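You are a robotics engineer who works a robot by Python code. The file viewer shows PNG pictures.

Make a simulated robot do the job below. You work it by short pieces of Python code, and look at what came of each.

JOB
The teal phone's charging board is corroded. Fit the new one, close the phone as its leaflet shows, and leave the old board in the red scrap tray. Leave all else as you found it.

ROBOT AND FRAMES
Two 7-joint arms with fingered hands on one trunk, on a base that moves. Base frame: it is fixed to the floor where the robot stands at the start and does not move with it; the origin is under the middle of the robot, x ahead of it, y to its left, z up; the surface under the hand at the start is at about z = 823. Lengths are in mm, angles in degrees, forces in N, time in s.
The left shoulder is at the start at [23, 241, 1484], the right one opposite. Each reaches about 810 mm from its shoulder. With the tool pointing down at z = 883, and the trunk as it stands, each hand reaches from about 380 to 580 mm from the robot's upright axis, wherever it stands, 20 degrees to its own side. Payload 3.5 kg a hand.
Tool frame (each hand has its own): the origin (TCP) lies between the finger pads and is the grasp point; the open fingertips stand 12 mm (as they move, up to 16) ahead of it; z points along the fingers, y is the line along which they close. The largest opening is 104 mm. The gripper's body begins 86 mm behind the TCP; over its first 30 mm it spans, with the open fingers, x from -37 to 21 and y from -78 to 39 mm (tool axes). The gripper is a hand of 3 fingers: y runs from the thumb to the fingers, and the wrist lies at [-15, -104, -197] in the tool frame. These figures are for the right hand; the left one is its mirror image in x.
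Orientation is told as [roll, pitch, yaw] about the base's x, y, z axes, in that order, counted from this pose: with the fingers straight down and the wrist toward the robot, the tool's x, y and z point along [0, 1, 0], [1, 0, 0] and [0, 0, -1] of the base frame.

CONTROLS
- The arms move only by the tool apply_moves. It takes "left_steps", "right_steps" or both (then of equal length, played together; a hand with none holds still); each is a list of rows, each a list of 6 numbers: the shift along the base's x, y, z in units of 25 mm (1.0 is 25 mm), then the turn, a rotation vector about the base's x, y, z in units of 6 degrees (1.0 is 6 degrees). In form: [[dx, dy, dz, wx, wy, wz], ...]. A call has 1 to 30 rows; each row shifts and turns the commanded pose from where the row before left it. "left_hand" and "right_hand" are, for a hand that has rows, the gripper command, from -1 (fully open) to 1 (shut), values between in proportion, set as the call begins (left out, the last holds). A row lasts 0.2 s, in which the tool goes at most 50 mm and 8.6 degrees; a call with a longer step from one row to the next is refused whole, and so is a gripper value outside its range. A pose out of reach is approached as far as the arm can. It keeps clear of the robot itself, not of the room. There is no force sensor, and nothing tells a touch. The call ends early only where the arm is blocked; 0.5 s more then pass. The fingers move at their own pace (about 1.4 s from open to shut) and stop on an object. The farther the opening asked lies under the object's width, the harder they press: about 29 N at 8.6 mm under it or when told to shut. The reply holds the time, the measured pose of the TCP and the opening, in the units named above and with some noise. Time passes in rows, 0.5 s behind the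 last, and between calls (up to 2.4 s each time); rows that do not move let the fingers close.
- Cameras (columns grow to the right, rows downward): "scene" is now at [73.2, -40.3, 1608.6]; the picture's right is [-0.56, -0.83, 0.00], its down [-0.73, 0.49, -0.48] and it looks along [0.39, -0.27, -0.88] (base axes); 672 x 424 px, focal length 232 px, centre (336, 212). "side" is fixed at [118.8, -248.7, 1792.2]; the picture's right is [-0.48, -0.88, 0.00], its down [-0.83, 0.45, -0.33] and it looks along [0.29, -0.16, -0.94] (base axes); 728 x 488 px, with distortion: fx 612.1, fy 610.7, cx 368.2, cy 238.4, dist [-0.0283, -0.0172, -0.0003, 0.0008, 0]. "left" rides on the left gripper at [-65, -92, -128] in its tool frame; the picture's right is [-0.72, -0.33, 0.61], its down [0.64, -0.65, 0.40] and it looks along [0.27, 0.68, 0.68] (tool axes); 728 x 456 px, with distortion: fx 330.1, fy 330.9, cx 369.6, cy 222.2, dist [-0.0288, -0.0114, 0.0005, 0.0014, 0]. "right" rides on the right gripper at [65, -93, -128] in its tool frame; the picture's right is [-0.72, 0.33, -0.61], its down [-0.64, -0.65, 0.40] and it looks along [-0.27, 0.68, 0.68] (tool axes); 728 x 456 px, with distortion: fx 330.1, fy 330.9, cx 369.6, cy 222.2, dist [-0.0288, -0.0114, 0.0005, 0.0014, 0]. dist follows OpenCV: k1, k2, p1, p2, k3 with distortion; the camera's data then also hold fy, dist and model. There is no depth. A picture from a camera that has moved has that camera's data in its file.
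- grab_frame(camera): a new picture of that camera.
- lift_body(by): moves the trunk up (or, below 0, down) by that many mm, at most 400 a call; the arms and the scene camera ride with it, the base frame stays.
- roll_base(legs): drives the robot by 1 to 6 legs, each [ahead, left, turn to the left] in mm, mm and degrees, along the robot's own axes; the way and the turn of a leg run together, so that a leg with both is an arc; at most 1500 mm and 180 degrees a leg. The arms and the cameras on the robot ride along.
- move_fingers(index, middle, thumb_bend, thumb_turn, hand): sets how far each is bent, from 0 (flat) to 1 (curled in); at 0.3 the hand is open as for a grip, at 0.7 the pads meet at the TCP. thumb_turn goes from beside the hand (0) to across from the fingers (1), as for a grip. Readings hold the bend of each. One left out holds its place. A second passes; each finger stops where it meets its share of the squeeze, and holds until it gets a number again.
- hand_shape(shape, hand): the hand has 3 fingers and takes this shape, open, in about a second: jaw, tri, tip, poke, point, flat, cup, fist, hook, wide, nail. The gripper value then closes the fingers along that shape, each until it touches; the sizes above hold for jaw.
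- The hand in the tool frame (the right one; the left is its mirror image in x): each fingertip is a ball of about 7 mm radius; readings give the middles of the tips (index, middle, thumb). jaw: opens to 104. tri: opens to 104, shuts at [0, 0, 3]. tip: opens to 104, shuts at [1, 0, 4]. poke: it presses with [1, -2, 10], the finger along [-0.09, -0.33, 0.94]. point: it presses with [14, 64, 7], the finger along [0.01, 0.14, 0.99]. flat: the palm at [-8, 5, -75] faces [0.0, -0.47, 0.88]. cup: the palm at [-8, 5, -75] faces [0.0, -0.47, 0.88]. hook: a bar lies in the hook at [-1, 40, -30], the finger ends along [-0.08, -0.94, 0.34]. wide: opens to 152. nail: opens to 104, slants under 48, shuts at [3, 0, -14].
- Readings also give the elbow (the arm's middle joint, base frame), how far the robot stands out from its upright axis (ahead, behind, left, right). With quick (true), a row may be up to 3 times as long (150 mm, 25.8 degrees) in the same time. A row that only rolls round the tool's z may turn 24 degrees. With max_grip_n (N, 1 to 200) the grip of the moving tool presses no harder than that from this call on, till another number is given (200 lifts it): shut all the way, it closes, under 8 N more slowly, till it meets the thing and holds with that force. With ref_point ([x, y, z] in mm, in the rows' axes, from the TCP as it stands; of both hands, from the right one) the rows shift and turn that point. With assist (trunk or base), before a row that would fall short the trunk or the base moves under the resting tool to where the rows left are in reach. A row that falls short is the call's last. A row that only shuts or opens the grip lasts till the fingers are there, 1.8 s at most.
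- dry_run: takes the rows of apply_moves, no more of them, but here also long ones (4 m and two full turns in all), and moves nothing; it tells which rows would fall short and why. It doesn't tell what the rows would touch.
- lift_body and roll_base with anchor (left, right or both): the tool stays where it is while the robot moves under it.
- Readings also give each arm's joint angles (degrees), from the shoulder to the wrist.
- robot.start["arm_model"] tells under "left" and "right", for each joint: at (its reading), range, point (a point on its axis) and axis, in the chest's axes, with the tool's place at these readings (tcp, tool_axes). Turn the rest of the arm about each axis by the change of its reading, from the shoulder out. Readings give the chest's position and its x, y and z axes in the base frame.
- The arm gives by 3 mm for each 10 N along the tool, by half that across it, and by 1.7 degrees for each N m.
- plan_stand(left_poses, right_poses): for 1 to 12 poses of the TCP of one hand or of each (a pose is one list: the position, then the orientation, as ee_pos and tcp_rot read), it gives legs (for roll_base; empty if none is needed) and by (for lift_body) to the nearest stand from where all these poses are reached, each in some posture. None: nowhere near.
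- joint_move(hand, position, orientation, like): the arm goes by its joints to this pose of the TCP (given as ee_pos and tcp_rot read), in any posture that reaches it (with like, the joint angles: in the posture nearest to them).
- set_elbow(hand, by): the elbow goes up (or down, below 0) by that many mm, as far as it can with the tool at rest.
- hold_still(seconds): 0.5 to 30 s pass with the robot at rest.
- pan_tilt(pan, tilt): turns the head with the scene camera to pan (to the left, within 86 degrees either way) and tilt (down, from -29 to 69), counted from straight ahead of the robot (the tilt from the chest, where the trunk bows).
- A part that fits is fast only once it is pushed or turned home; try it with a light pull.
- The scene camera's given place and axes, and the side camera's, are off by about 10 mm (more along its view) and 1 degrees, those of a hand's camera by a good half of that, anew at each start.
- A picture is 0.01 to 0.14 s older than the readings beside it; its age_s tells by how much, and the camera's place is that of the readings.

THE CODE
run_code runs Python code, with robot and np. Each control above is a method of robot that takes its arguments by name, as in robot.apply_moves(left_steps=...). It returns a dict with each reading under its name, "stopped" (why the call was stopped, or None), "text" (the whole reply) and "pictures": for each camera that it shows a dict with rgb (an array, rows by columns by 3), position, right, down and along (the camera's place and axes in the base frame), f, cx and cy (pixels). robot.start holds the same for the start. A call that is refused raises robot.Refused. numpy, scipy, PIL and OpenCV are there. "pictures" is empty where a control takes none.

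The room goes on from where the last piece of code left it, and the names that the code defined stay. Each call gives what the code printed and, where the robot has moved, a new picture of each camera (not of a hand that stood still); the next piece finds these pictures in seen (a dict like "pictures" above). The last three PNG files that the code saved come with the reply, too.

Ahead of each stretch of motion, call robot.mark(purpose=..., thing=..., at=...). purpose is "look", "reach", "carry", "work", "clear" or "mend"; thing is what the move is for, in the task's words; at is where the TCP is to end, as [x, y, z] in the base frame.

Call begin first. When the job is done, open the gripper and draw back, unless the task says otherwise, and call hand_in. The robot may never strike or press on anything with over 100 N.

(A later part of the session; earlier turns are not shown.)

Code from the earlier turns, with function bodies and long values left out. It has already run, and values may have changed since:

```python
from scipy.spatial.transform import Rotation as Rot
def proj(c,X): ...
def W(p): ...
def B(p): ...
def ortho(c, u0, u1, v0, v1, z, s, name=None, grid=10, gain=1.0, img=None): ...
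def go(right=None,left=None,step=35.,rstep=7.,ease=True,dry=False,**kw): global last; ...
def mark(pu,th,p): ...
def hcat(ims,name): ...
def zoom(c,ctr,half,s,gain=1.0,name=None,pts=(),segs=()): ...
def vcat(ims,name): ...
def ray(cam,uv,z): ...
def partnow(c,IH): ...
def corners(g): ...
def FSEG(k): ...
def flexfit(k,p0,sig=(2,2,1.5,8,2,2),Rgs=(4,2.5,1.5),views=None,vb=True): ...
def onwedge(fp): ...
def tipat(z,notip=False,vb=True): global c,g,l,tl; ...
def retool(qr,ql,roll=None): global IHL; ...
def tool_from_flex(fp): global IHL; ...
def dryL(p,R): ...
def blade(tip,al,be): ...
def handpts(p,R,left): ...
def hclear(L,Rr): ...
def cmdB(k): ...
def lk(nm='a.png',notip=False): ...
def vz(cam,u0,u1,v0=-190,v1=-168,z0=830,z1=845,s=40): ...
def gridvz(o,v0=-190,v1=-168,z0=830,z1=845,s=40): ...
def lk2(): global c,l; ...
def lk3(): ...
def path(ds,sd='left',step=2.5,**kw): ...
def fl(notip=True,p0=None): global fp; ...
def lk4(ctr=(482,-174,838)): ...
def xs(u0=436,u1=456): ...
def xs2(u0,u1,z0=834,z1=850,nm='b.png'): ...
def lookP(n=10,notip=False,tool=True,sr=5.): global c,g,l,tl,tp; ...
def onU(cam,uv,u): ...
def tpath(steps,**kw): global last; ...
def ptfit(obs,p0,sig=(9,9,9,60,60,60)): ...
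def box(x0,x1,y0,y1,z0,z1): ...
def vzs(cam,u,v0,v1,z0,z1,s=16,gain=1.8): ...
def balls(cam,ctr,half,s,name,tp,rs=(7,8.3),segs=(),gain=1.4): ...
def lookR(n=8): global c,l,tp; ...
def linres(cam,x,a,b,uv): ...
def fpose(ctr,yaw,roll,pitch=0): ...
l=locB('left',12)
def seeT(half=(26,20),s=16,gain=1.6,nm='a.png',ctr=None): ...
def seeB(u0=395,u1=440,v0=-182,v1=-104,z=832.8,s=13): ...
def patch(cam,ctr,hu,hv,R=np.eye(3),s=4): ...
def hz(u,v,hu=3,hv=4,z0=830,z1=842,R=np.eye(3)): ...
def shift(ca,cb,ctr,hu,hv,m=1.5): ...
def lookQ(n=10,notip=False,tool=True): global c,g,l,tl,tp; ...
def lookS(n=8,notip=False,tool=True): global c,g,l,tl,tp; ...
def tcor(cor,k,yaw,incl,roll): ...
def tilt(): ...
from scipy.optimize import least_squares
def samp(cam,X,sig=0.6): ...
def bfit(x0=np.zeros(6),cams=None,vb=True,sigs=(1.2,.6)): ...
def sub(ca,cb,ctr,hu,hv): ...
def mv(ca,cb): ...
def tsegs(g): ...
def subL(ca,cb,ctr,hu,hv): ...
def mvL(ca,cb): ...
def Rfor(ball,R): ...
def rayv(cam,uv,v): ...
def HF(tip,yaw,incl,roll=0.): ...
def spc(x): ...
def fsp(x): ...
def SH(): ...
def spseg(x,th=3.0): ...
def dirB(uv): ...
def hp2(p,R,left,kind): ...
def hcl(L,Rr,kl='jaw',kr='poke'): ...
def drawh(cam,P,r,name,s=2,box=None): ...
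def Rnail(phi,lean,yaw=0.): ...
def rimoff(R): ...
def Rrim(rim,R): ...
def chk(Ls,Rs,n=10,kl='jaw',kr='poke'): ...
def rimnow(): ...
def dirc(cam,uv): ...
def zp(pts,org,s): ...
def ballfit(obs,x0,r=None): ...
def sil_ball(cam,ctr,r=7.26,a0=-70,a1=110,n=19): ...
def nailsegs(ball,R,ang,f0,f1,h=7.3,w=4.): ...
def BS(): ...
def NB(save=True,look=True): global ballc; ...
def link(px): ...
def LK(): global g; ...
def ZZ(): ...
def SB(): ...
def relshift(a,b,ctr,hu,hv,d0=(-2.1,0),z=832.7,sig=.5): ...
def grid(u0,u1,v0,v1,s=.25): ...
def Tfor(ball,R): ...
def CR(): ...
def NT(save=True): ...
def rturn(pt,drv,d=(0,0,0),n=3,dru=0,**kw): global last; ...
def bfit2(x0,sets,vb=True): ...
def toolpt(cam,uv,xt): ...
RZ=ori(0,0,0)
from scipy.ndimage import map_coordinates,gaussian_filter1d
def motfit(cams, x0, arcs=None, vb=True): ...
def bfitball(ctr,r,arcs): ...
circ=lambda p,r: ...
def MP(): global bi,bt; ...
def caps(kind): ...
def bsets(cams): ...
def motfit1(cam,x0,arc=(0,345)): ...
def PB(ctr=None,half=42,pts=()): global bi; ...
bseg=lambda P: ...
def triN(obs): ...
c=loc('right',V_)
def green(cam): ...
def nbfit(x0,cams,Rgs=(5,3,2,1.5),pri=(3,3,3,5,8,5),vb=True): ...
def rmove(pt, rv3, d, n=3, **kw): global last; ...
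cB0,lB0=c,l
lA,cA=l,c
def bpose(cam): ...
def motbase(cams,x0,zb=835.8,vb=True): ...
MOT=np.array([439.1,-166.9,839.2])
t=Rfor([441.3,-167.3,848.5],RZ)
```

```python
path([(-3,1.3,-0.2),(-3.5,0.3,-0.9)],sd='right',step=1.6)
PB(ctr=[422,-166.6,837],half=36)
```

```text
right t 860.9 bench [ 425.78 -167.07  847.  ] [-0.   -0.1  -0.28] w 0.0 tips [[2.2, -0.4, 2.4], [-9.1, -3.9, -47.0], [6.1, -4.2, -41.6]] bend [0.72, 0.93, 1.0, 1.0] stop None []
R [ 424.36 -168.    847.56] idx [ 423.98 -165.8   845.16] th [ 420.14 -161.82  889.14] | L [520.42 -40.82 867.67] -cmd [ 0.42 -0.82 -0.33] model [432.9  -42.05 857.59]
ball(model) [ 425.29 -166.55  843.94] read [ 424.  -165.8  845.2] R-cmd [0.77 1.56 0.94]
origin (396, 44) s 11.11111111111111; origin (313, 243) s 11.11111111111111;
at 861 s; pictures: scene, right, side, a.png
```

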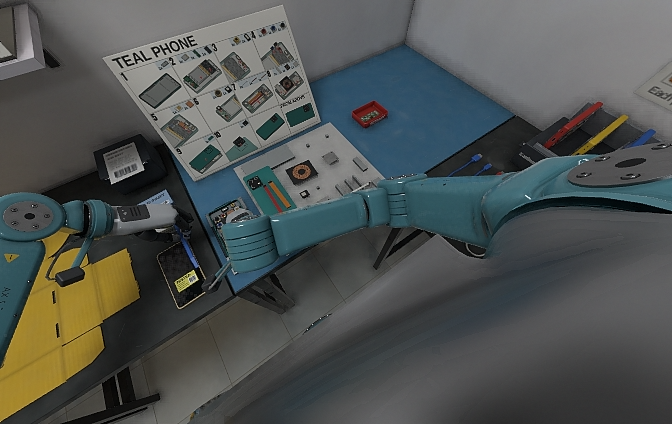

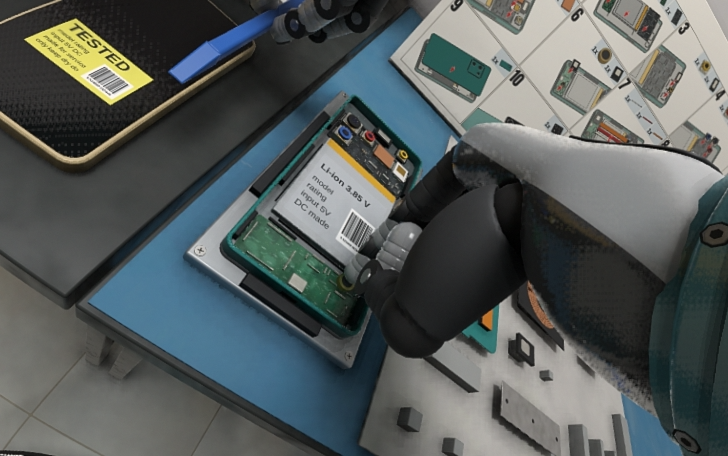

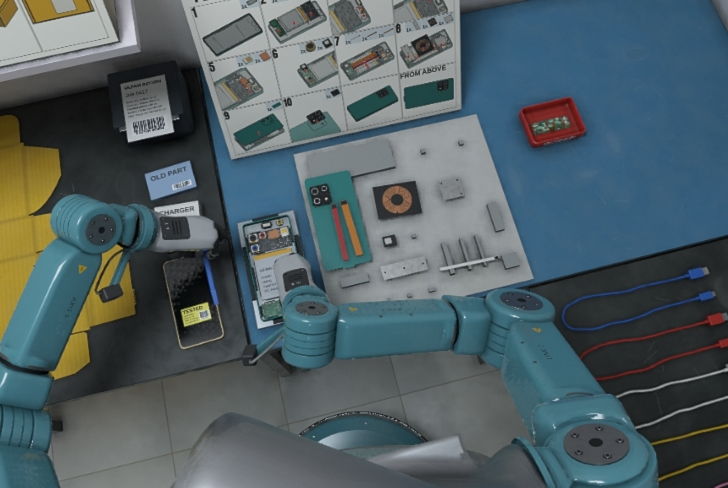

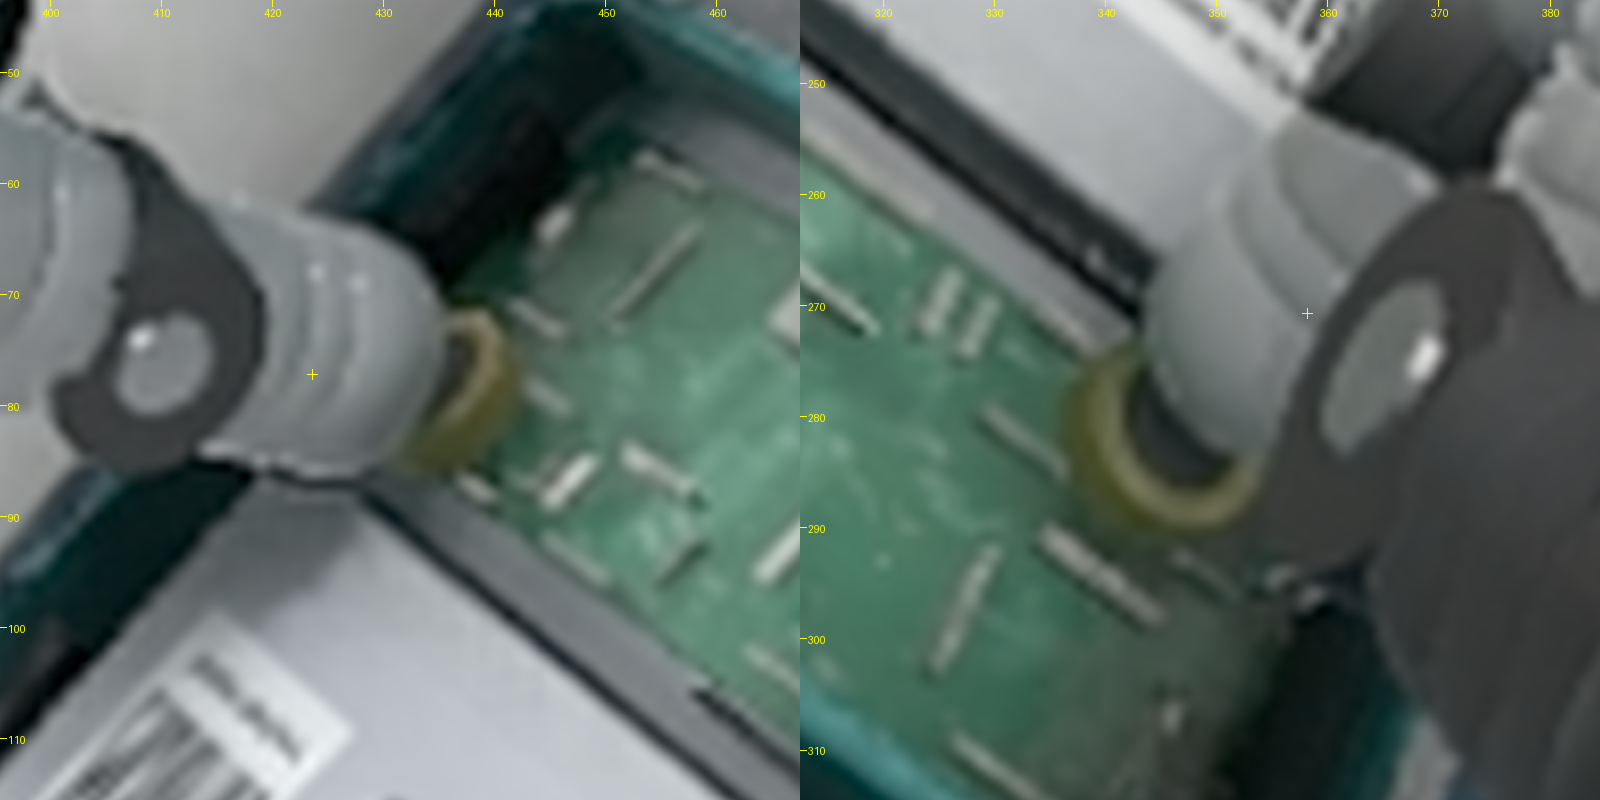

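```python
m_=motfit([l,c],[420.5,-166.5,837.5],arcs=[(100,190),(90,230)])
hcat([ortho(l,400,432,-182,-152,837.3,20,gain=1.6,grid=5),ortho(c,400,432,-182,-152,837.3,20,gain=1.6,grid=5)],'a.png')
```

```text
motor [ 420.13 -165.65  837.65] r_dark 3.44 med 0.09
at 861 s; pictures: a.png
```

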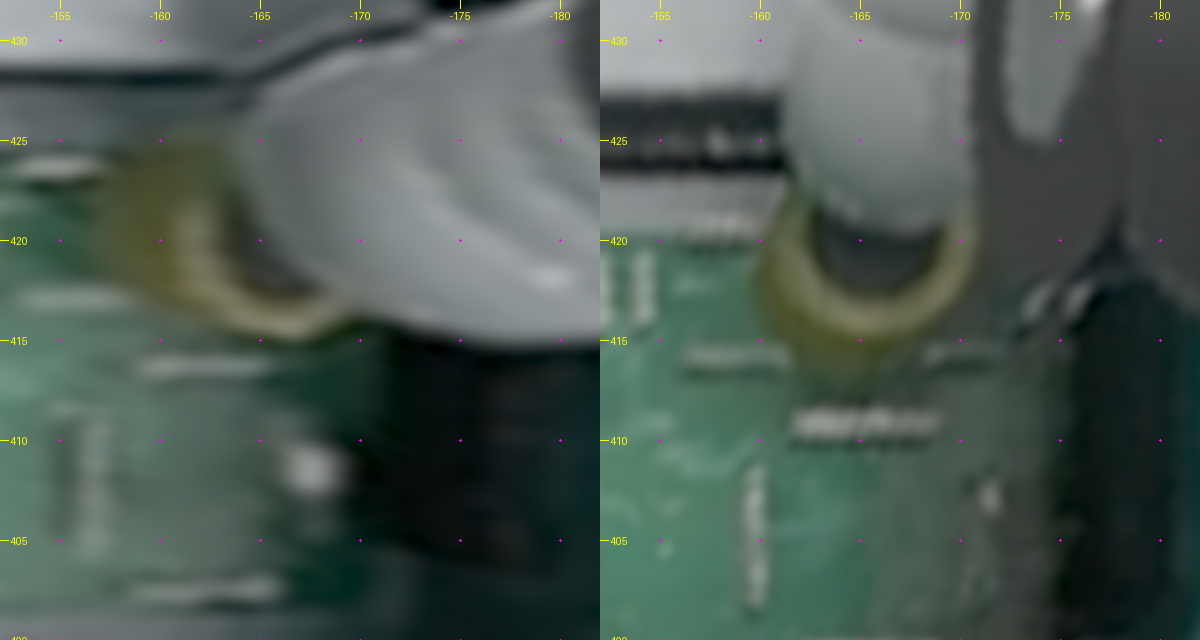

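```python
path([(-4.5,-0.6,-0.5)],sd='right',step=1.5)
PB(ctr=[418,-166.6,837],half=36)
m_=motfit([l,c],[416,-166.2,837.5],arcs=[(100,190),(90,230)])
```

```text
right t 862.1 bench [ 419.78 -168.25  848.2 ] [-0.   -0.2  -0.28] w 0.0 tips [[1.3, 0.2, 3.2], [-9.1, -3.9, -47.0], [6.1, -4.2, -41.6]] bend [0.71, 0.93, 1.0, 1.0] stop None []
R [ 419.74 -169.36  847.5 ] idx [ 419.96 -168.07  844.3 ] th [ 415.4  -163.21  889.08] | L [520.52 -40.69 867.91] -cmd [ 0.52 -0.69 -0.09] model [433.   -41.91 857.84]
ball(model) [ 420.67 -167.91  843.89] read [ 420.  -168.1  844.3] R-cmd [0.65 0.8  1.38]
origin (401, 39) s 11.11111111111111; origin (311, 241) s 11.11111111111111; motor [ 417.36 -166.43  837.41] r_dark 3.54 med 0.05
at 862 s; pictures: scene, right, side, a.png
```

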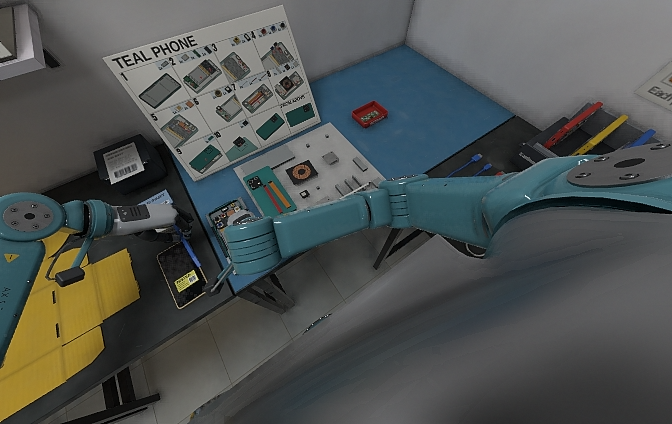

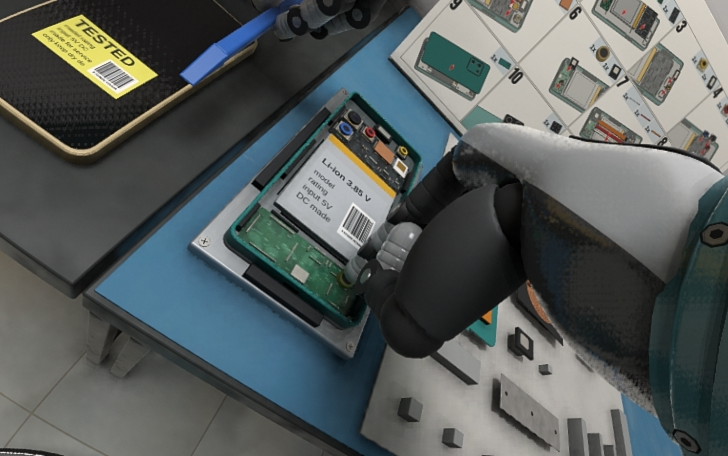

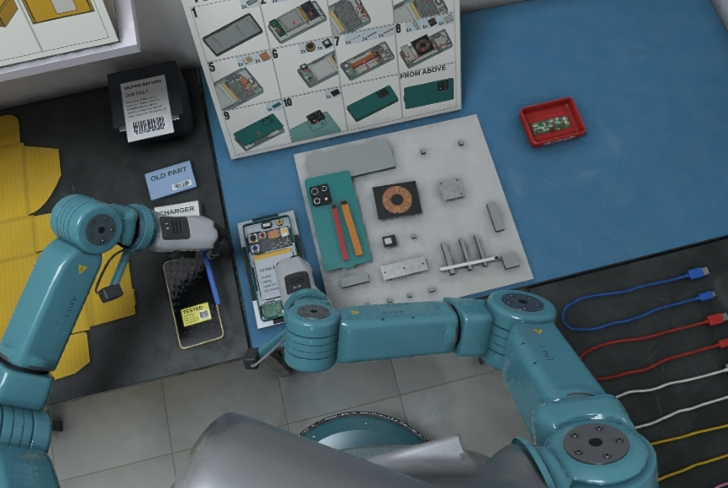

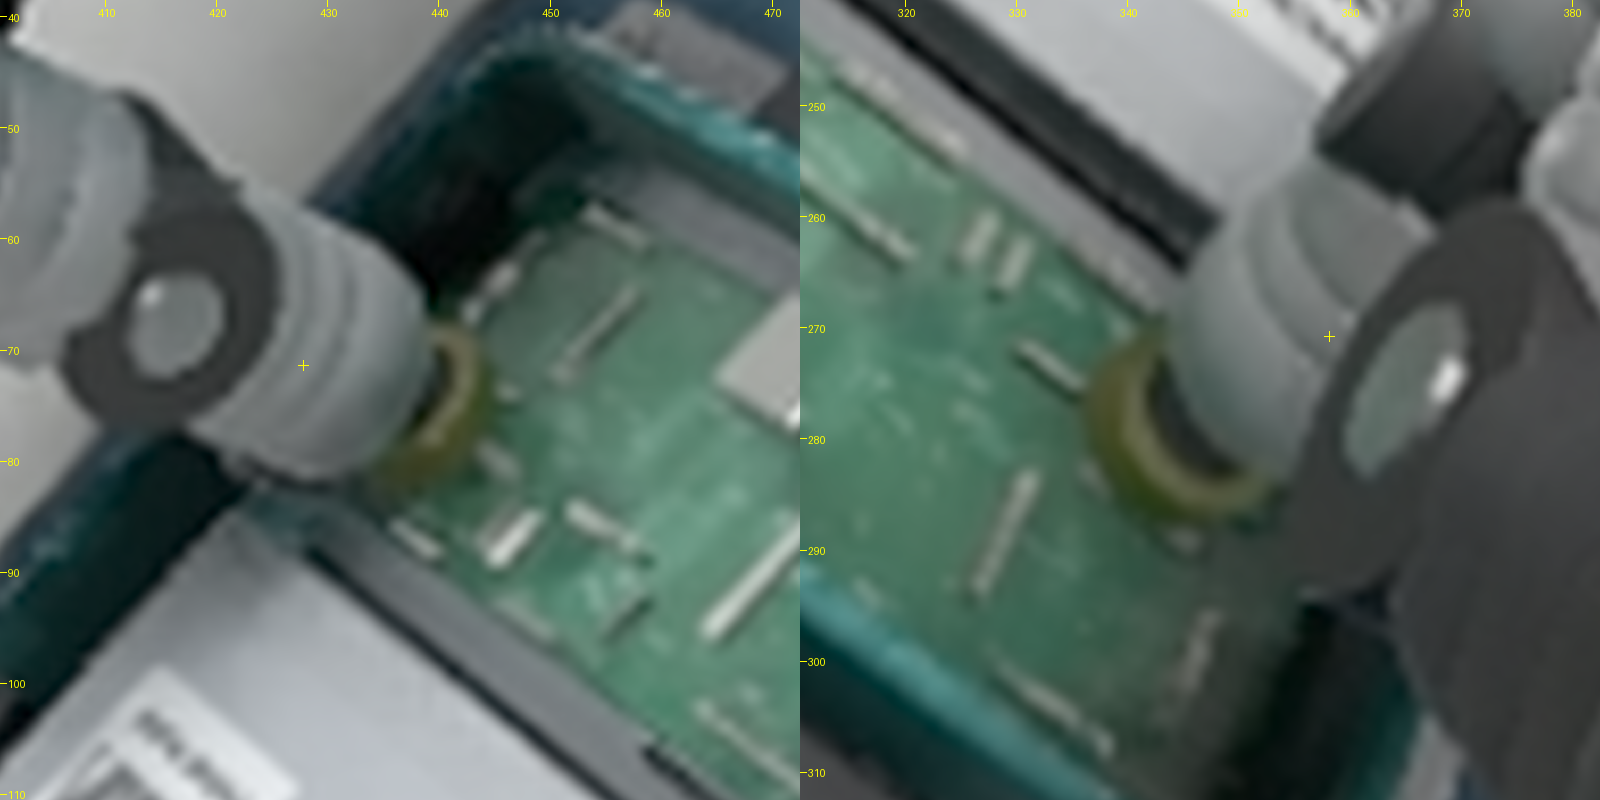

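```python
path([(0,0,2.2),(-3.8,1.6,0),(0,0,-2.6),(-4.5,0,-0.2)],sd='right',step=2.0)
PB(ctr=[412,-166.6,837],half=36)
```

```text
right t 863.9 bench [ 412.37 -167.21  846.5 ] [ 0.2  -0.3  -0.28] w 0.0 tips [[2.1, 0.9, 2.9], [-9.1, -3.9, -47.0], [6.1, -4.2, -41.6]] bend [0.71, 0.93, 1.0, 1.0] stop None []
R [ 412.37 -167.17  847.51] idx [ 413.3  -165.08  844.62] th [ 407.99 -161.08  889.09] | L [520.57 -40.48 868.11] -cmd [ 0.57 -0.48  0.11] model [433.05 -41.67 858.01]
ball(model) [ 413.31 -165.72  843.9 ] read [ 413.3 -165.1  844.6] R-cmd [1.58 1.39 1.99]
origin (407, 32) s 11.11111111111111; origin (315, 241) s 11.11111111111111;
at 864 s; pictures: scene, right, side, a.png
```

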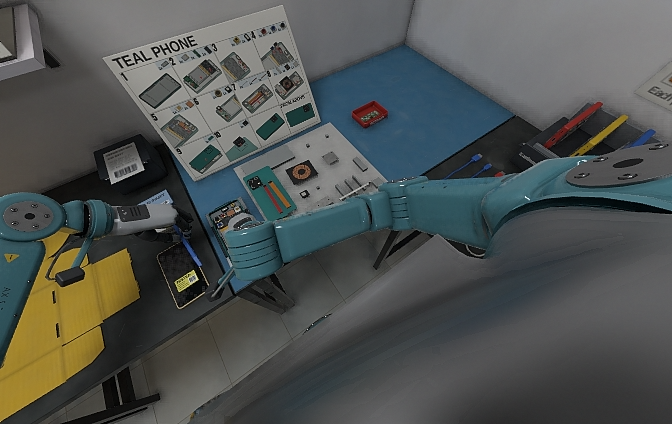

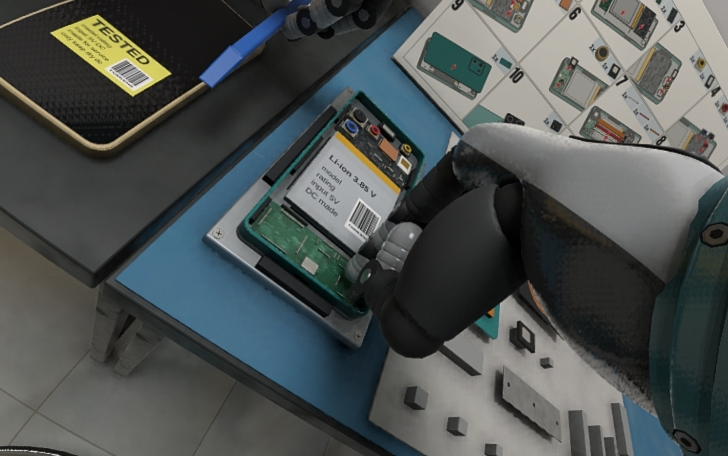

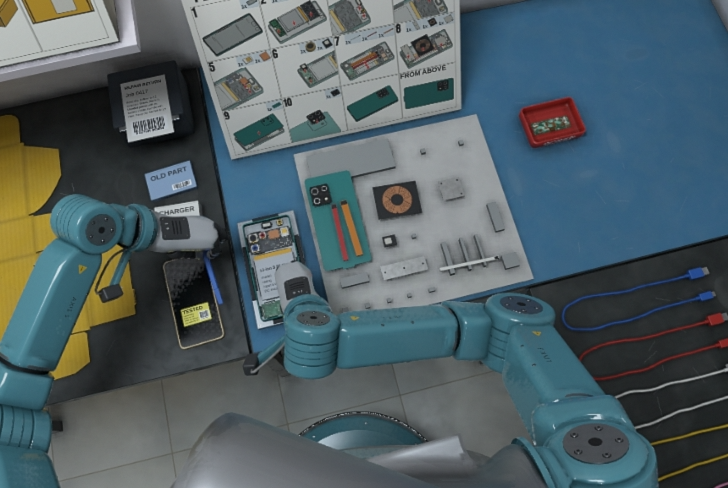

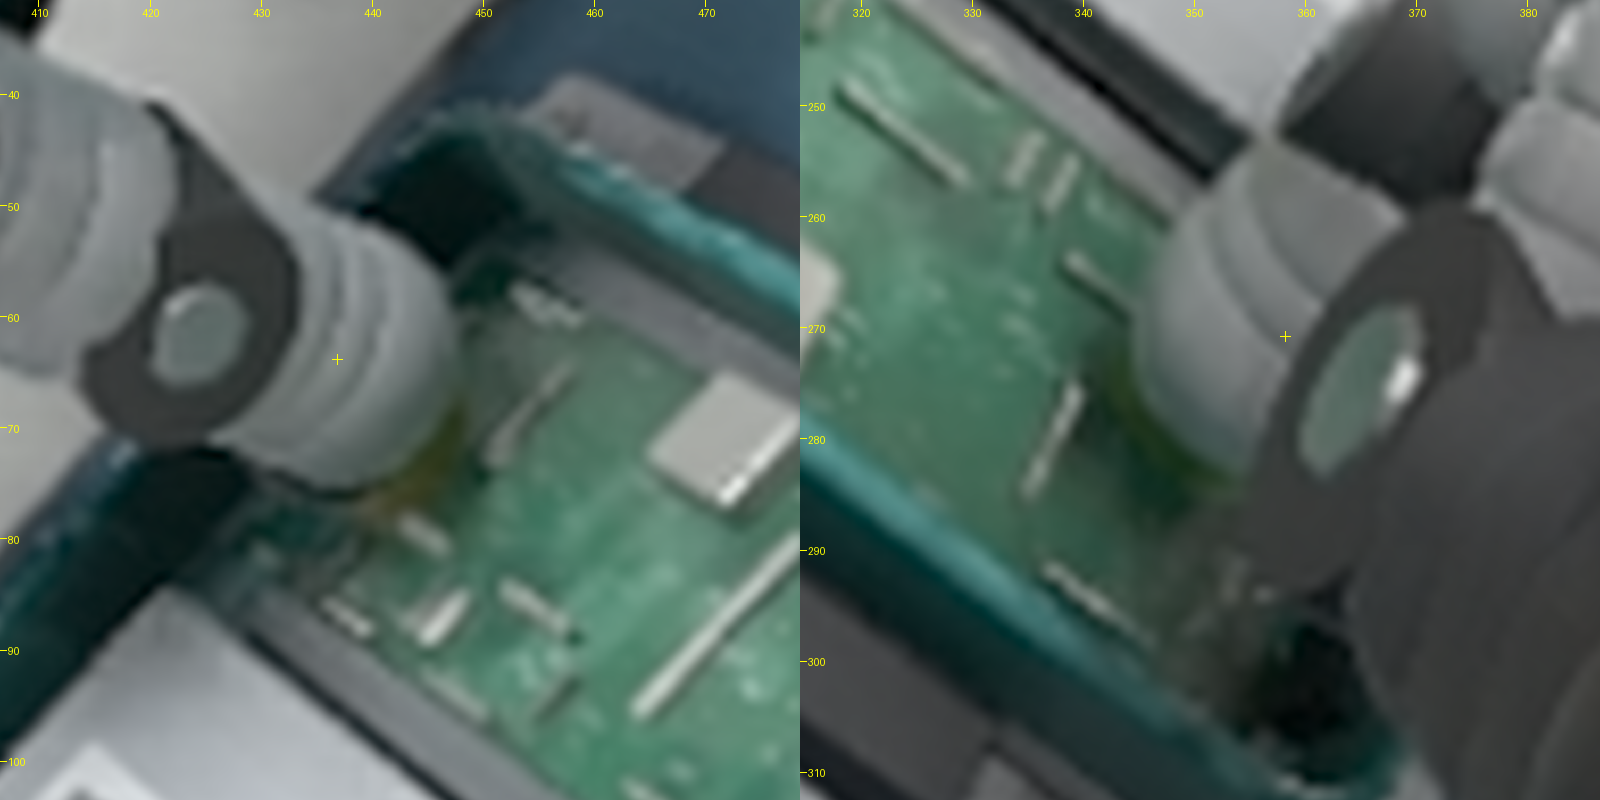

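```python
path([(-4,-0.4,-0.5),(-3,0,-0.3)],sd='right',step=1.6)
PB(ctr=[409,-166.6,837],half=36)
```

```text
right t 865.3 bench [ 404.72 -168.4   844.9 ] [ 0.1  -0.2  -0.28] w 0.0 tips [[3.4, -2.0, 2.2], [-9.1, -3.9, -47.0], [6.1, -4.2, -41.6]] bend [0.71, 0.93, 1.0, 1.0] stop None []
R [ 404.33 -168.98  844.9 ] idx [ 402.36 -165.58  842.69] th [ 400.   -162.81  886.48] | L [520.63 -40.66 868.03] -cmd [ 0.63 -0.66  0.03] model [433.11 -41.86 857.96]
ball(model) [ 405.26 -167.53  841.29] read [ 402.4 -165.6  842.7] R-cmd [ 0.54 -0.02  0.18]
origin (410, 29) s 11.11111111111111; origin (319, 231) s 11.11111111111111;
at 865 s; pictures: scene, right, side, a.png
```

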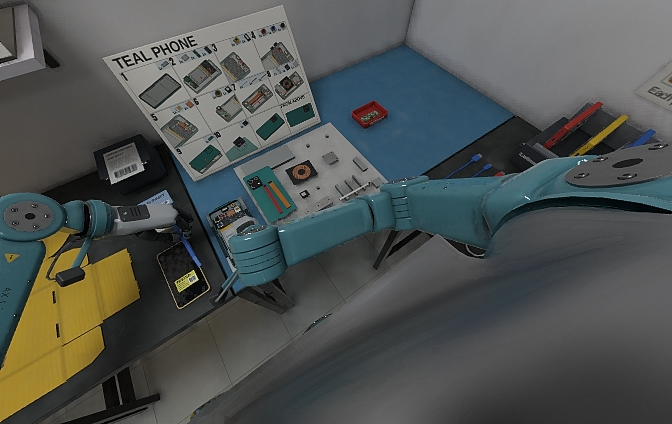

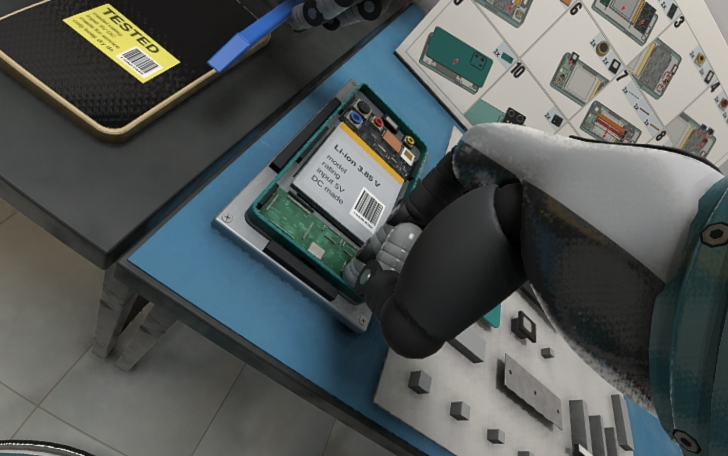

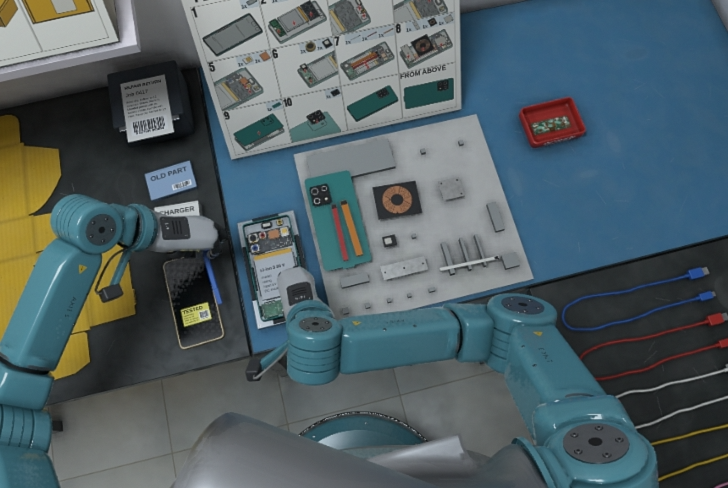

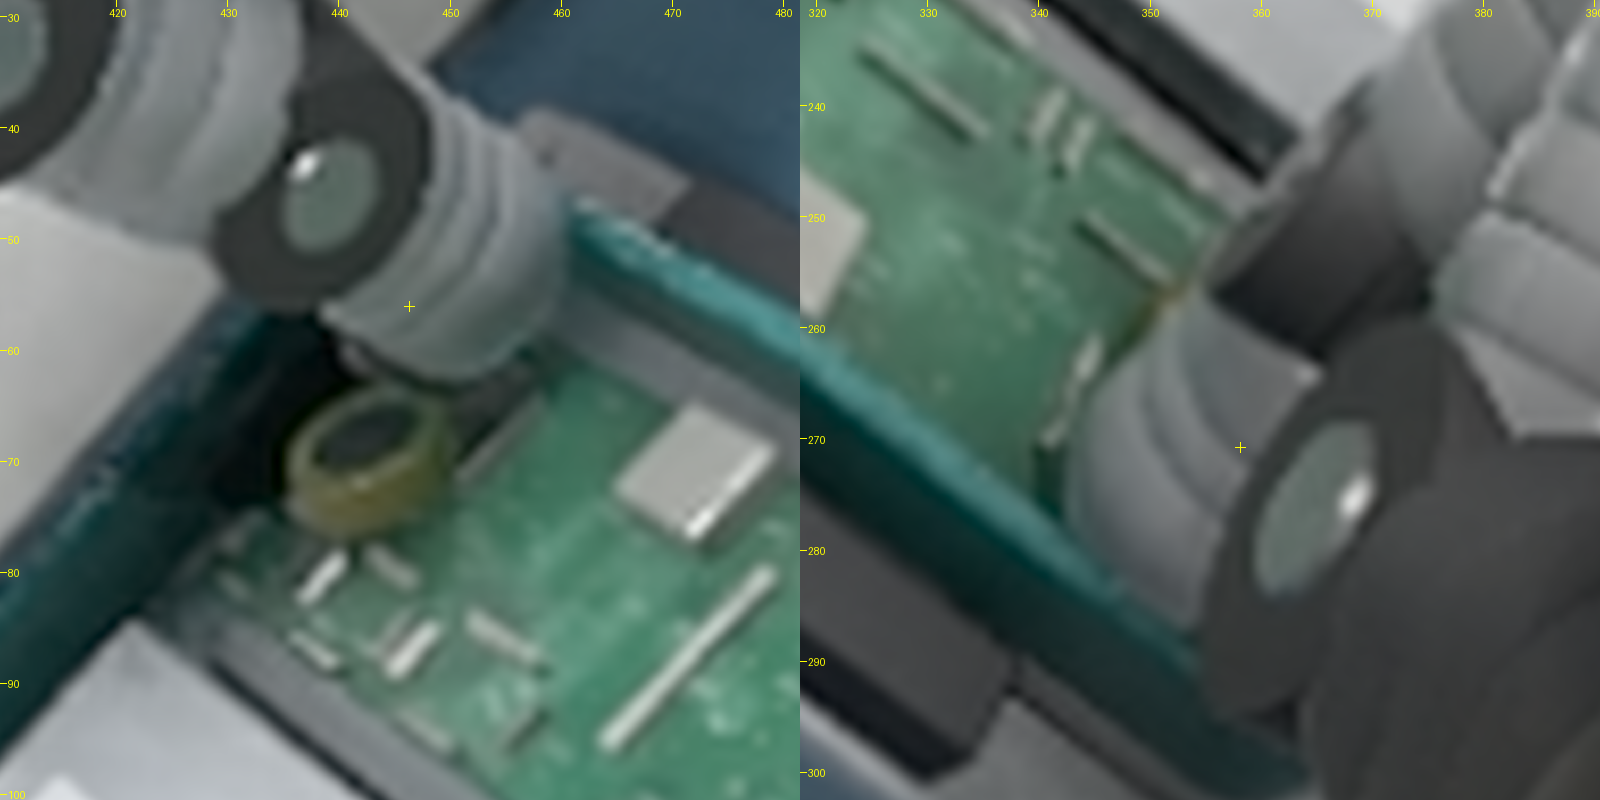

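```python
def mseg(x,tilt,roll=0,n=24):
    # x: centre of bottom face; tilt>0 = nose (near side) down
    R_=Rot.from_rotvec(np.radians([roll,-tilt,0])).as_matrix(); a=np.linspace(0,2*np.pi,n+1); sg=[]
    for r,h in((5,0),(5,3.3),(3.45,3.5)):
        P=np.c_[r*np.cos(a),r*np.sin(a),np.full(n+1,h)]@R_.T+x; sg+=list(zip(P[:-1],P[1:]))
    return sg
hcat([zoom(l,[412,-166.5,835],(16,16),20,gain=1.6),zoom(l,[412,-166.5,835],(16,16),20,gain=1.6,segs=mseg(np.array([412.5,-166.6,833.8]),13))],'a.png')
```

```text
origin (429, 54) s 20; origin (429, 54) s 20;
at 865 s; pictures: a.png
```

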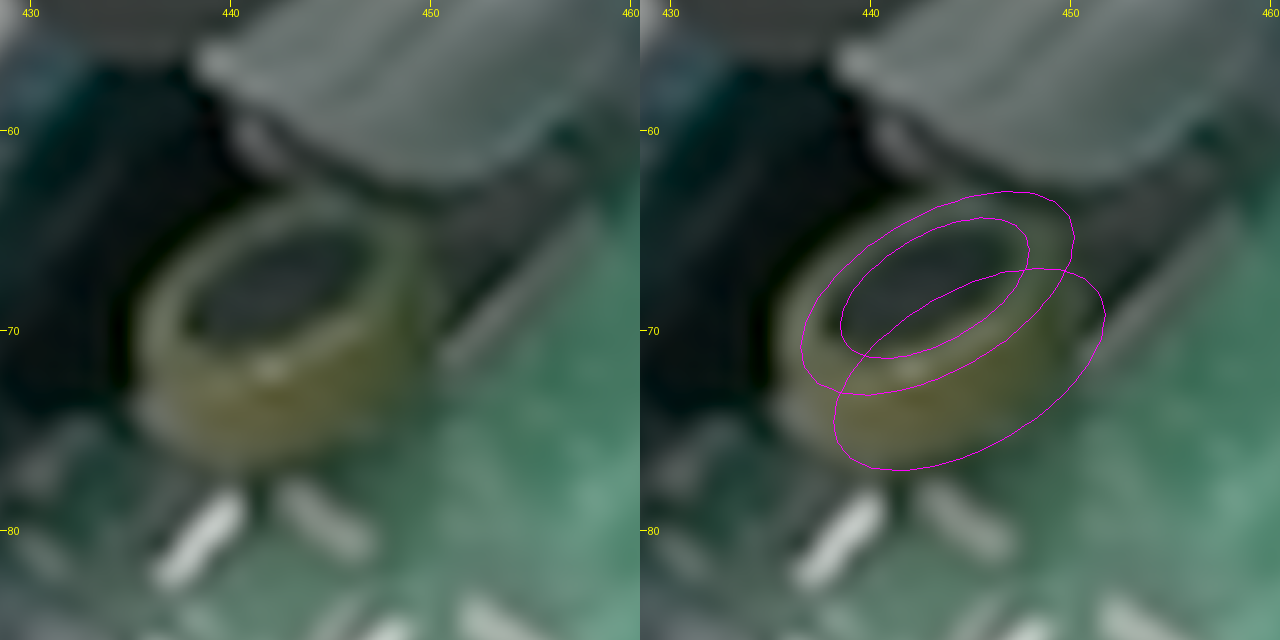

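```python
t=Rfor([425.0,-167.6,842.2],RZ)
mark('carry','vibration motor',t[0]+[-8,0,0])
p0,_=cmdB('right')
go(right=[(p0+[0.5,0,7.5],RZ),Rfor([422,-167.6,849],RZ),Rfor([425.3,-167.6,845],RZ),t],step=7)
PB(ctr=[414,-166.6,837],half=36)
```

```text
right t 866.9 bench [ 425.3 -167.2  844.7] [ 0.1  -0.2  -0.28] w 0.0 tips [[2.7, -1.1, 2.6], [-9.1, -3.9, -47.0], [6.1, -4.2, -41.6]] bend [0.71, 0.93, 1.0, 1.0] stop None []
R [ 424.69 -167.66  846.26] idx [ 423.61 -164.96  843.65] th [ 420.36 -161.53  887.84] | L [520.56 -40.56 868.01] -cmd [ 0.56 -0.56  0.01] model [433.04 -41.78 857.92]
ball(model) [ 425.62 -166.21  842.64] read [ 423.6 -165.   843.7] R-cmd [0.6  1.4  0.44]
origin (405, 35) s 11.11111111111111; origin (309, 255) s 11.11111111111111;
at 867 s; pictures: scene, right, side, a.png
```

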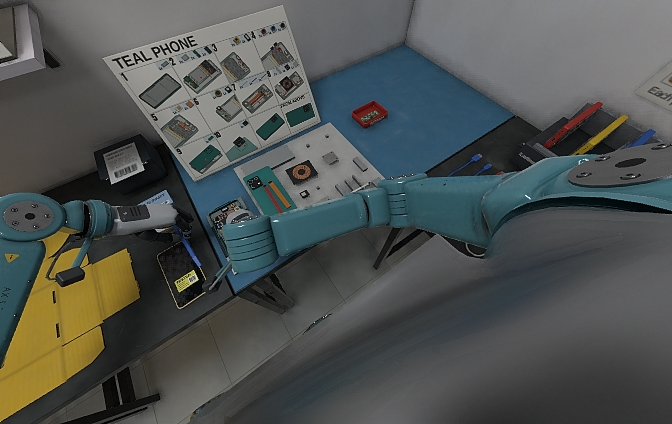

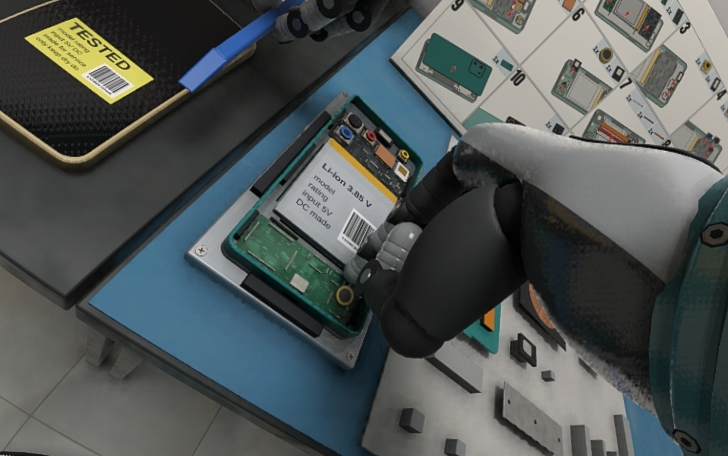

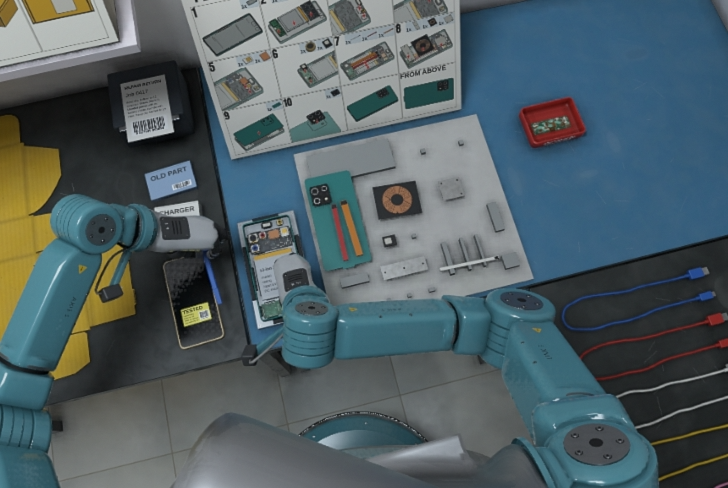

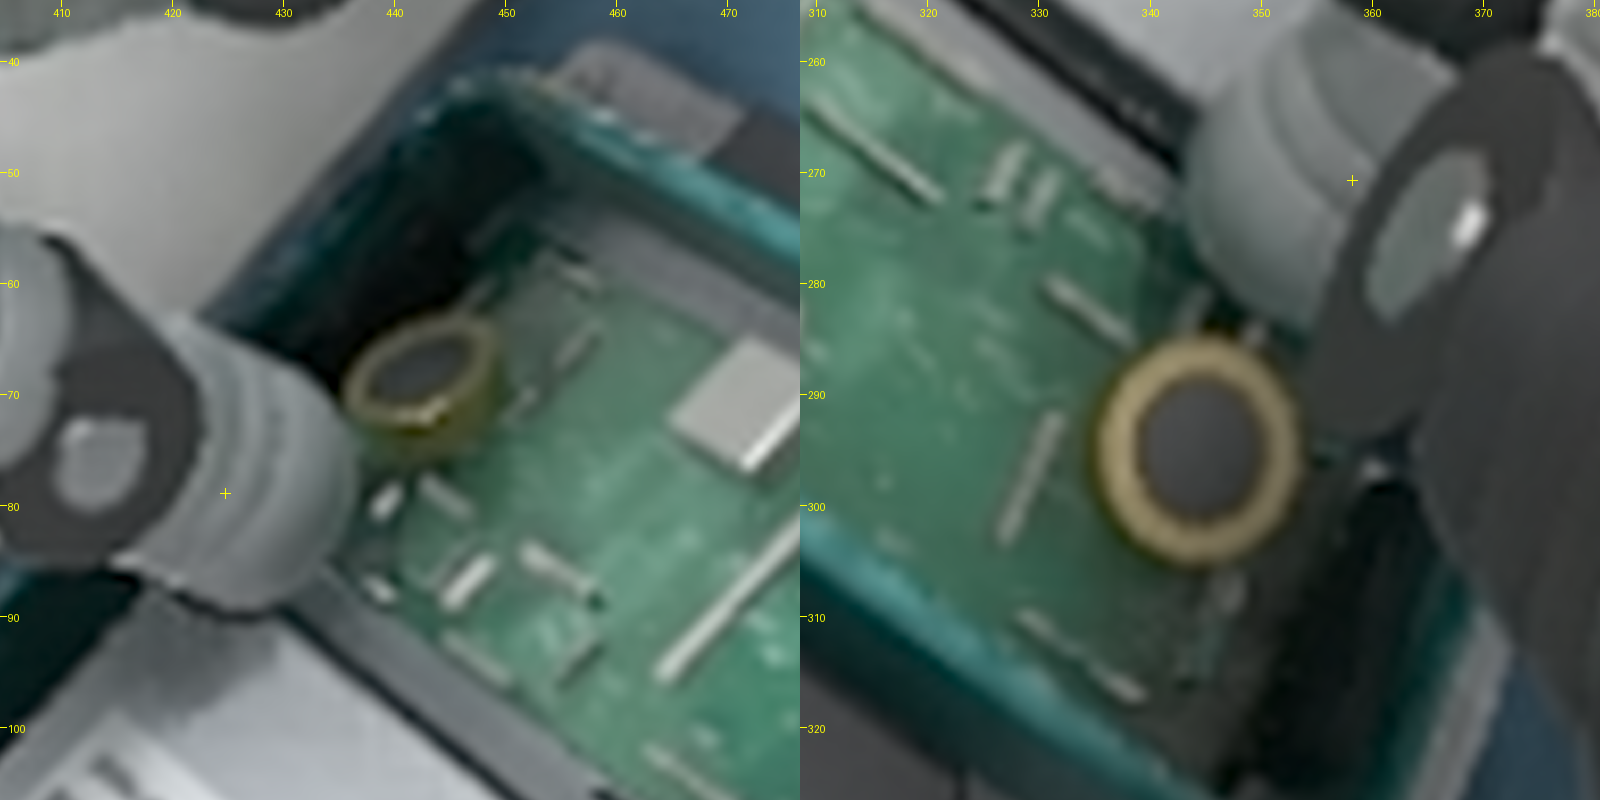

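```python
m_=motfit([l,c],[412.3,-166.9,837.4])
path([(-1.5,-1.0,-0.8),(-4.5,0,-0.2)],sd='right',step=1.5)
PB(ctr=[411,-166.6,837],half=36)
m_=motfit([l,c],[408.5,-166.9,837.])
```

```text
motor [ 411.96 -167.12  837.26] r_dark 3.65 med 0.3
right t 868.1 bench [ 418.86 -168.28  844.1 ] [ 0.1  -0.2  -0.28] w 0.0 tips [[2.0, 0.5, 2.5], [-9.1, -3.9, -47.0], [6.1, -4.2, -41.6]] bend [0.71, 0.93, 1.0, 1.0] stop None []
R [ 418.91 -168.28  844.48] idx [ 419.43 -166.28  841.98] th [ 414.6  -162.11  886.06] | L [520.64 -40.48 868.21] -cmd [ 0.64 -0.48  0.21] model [433.12 -41.7  858.14]
ball(model) [ 419.84 -166.83  840.86] read [ 419.4 -166.3  842. ] R-cmd [ 0.82  1.78 -0.34]
origin (408, 31) s 11.11111111111111; origin (312, 249) s 11.11111111111111; motor [ 408.07 -166.87  836.83] r_dark 3.57 med 0.2
at 868 s; pictures: scene, right, side, a.png
```

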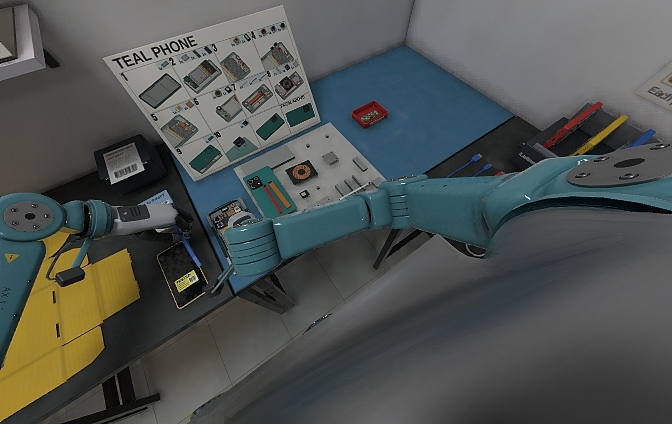

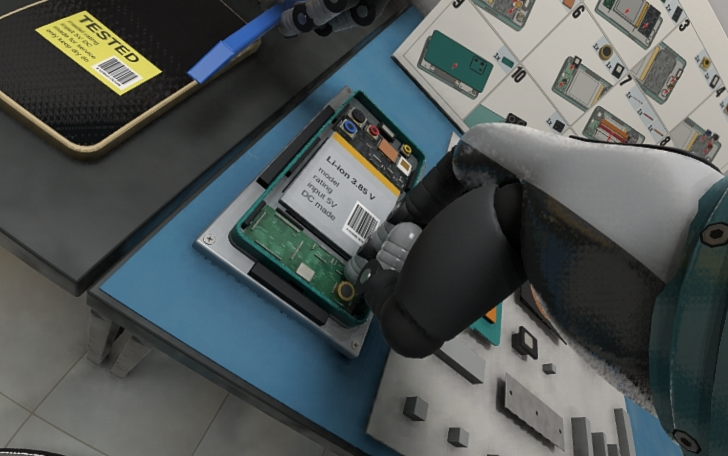

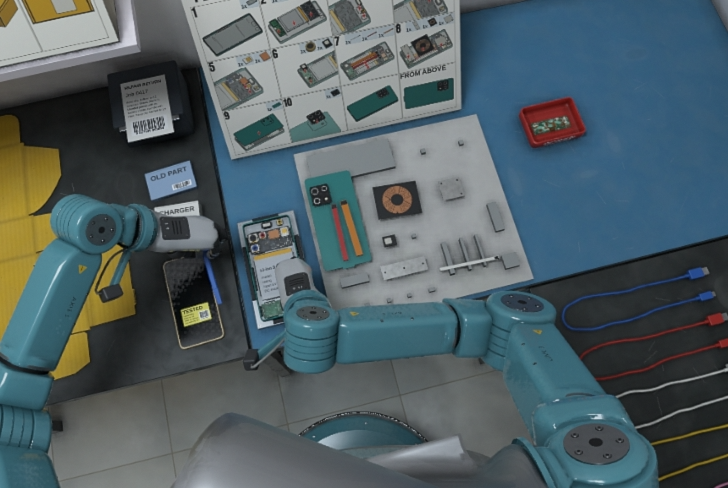

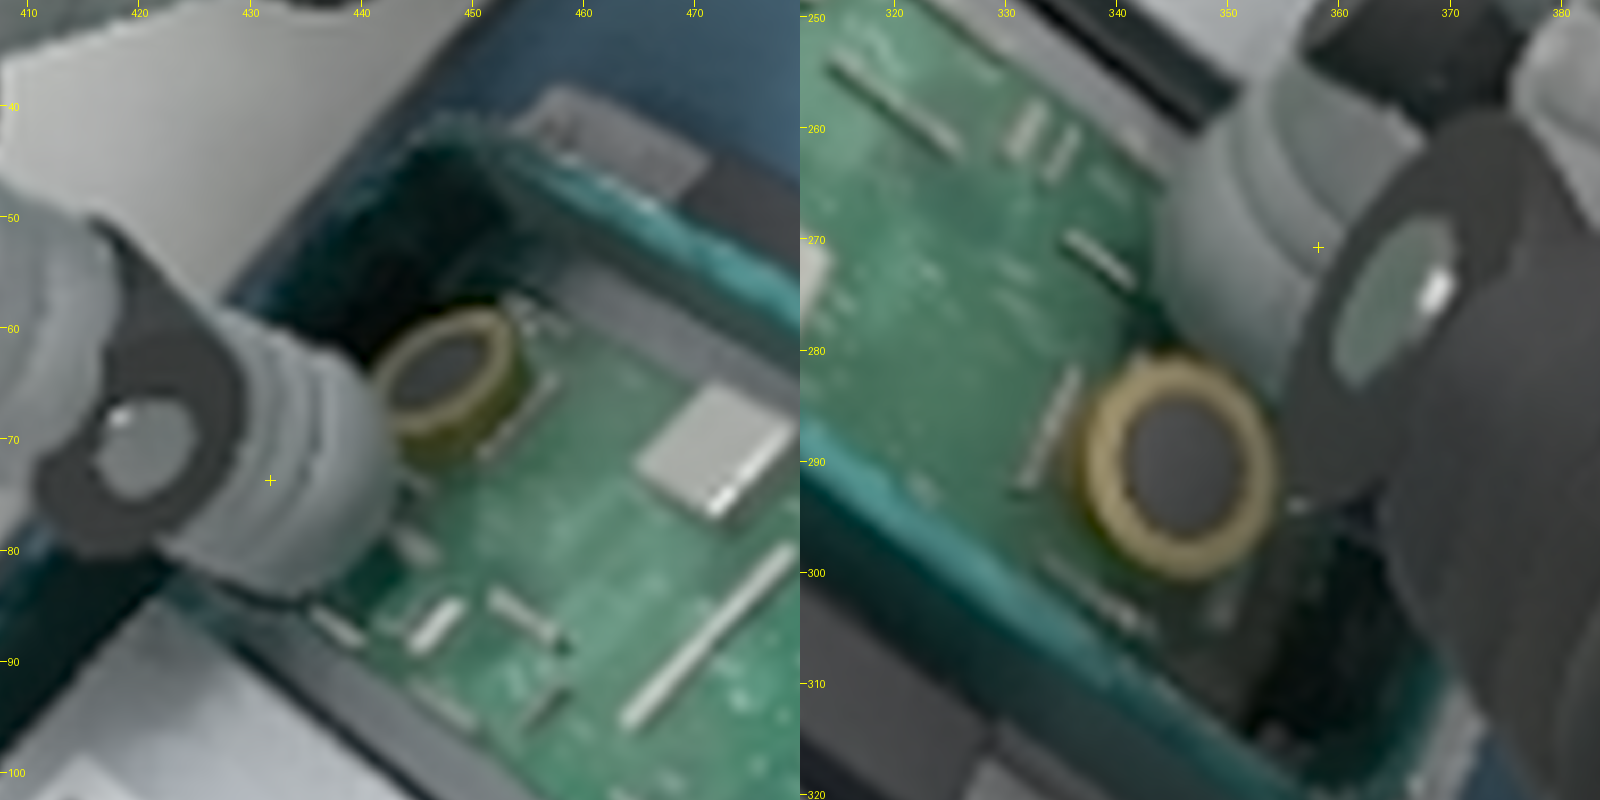

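```python
path([(-1.8,0,0)],sd='right',step=0.9)
PB(ctr=[410,-166.6,837],half=30)
m_=motfit([l,c],[407.3,-166.9,836.5])
```

```text
right t 869.2 bench [ 417.13 -168.02  845.1 ] [ 0.1  -0.3  -0.28] w 0.0 tips [[1.8, 2.3, 3.9], [-9.1, -3.9, -47.0], [6.1, -4.2, -41.6]] bend [0.7, 0.93, 1.0, 1.0] stop None []
R [ 416.74 -168.51  845.33] idx [ 419.07 -166.72  841.43] th [ 412.4  -162.37  886.91] | L [520.72 -40.48 868.05] -cmd [ 0.72 -0.48  0.05] model [433.19 -41.69 857.97]
ball(model) [ 417.68 -167.06  841.71] read [ 419.1 -166.7  841.4] R-cmd [0.45 1.55 0.51]
origin (415, 36) s 13.333333333333334; origin (318, 254) s 13.333333333333334; motor [ 407.78 -167.02  836.79] r_dark 3.53 med 0.2
at 869 s; pictures: scene, side, a.png
```

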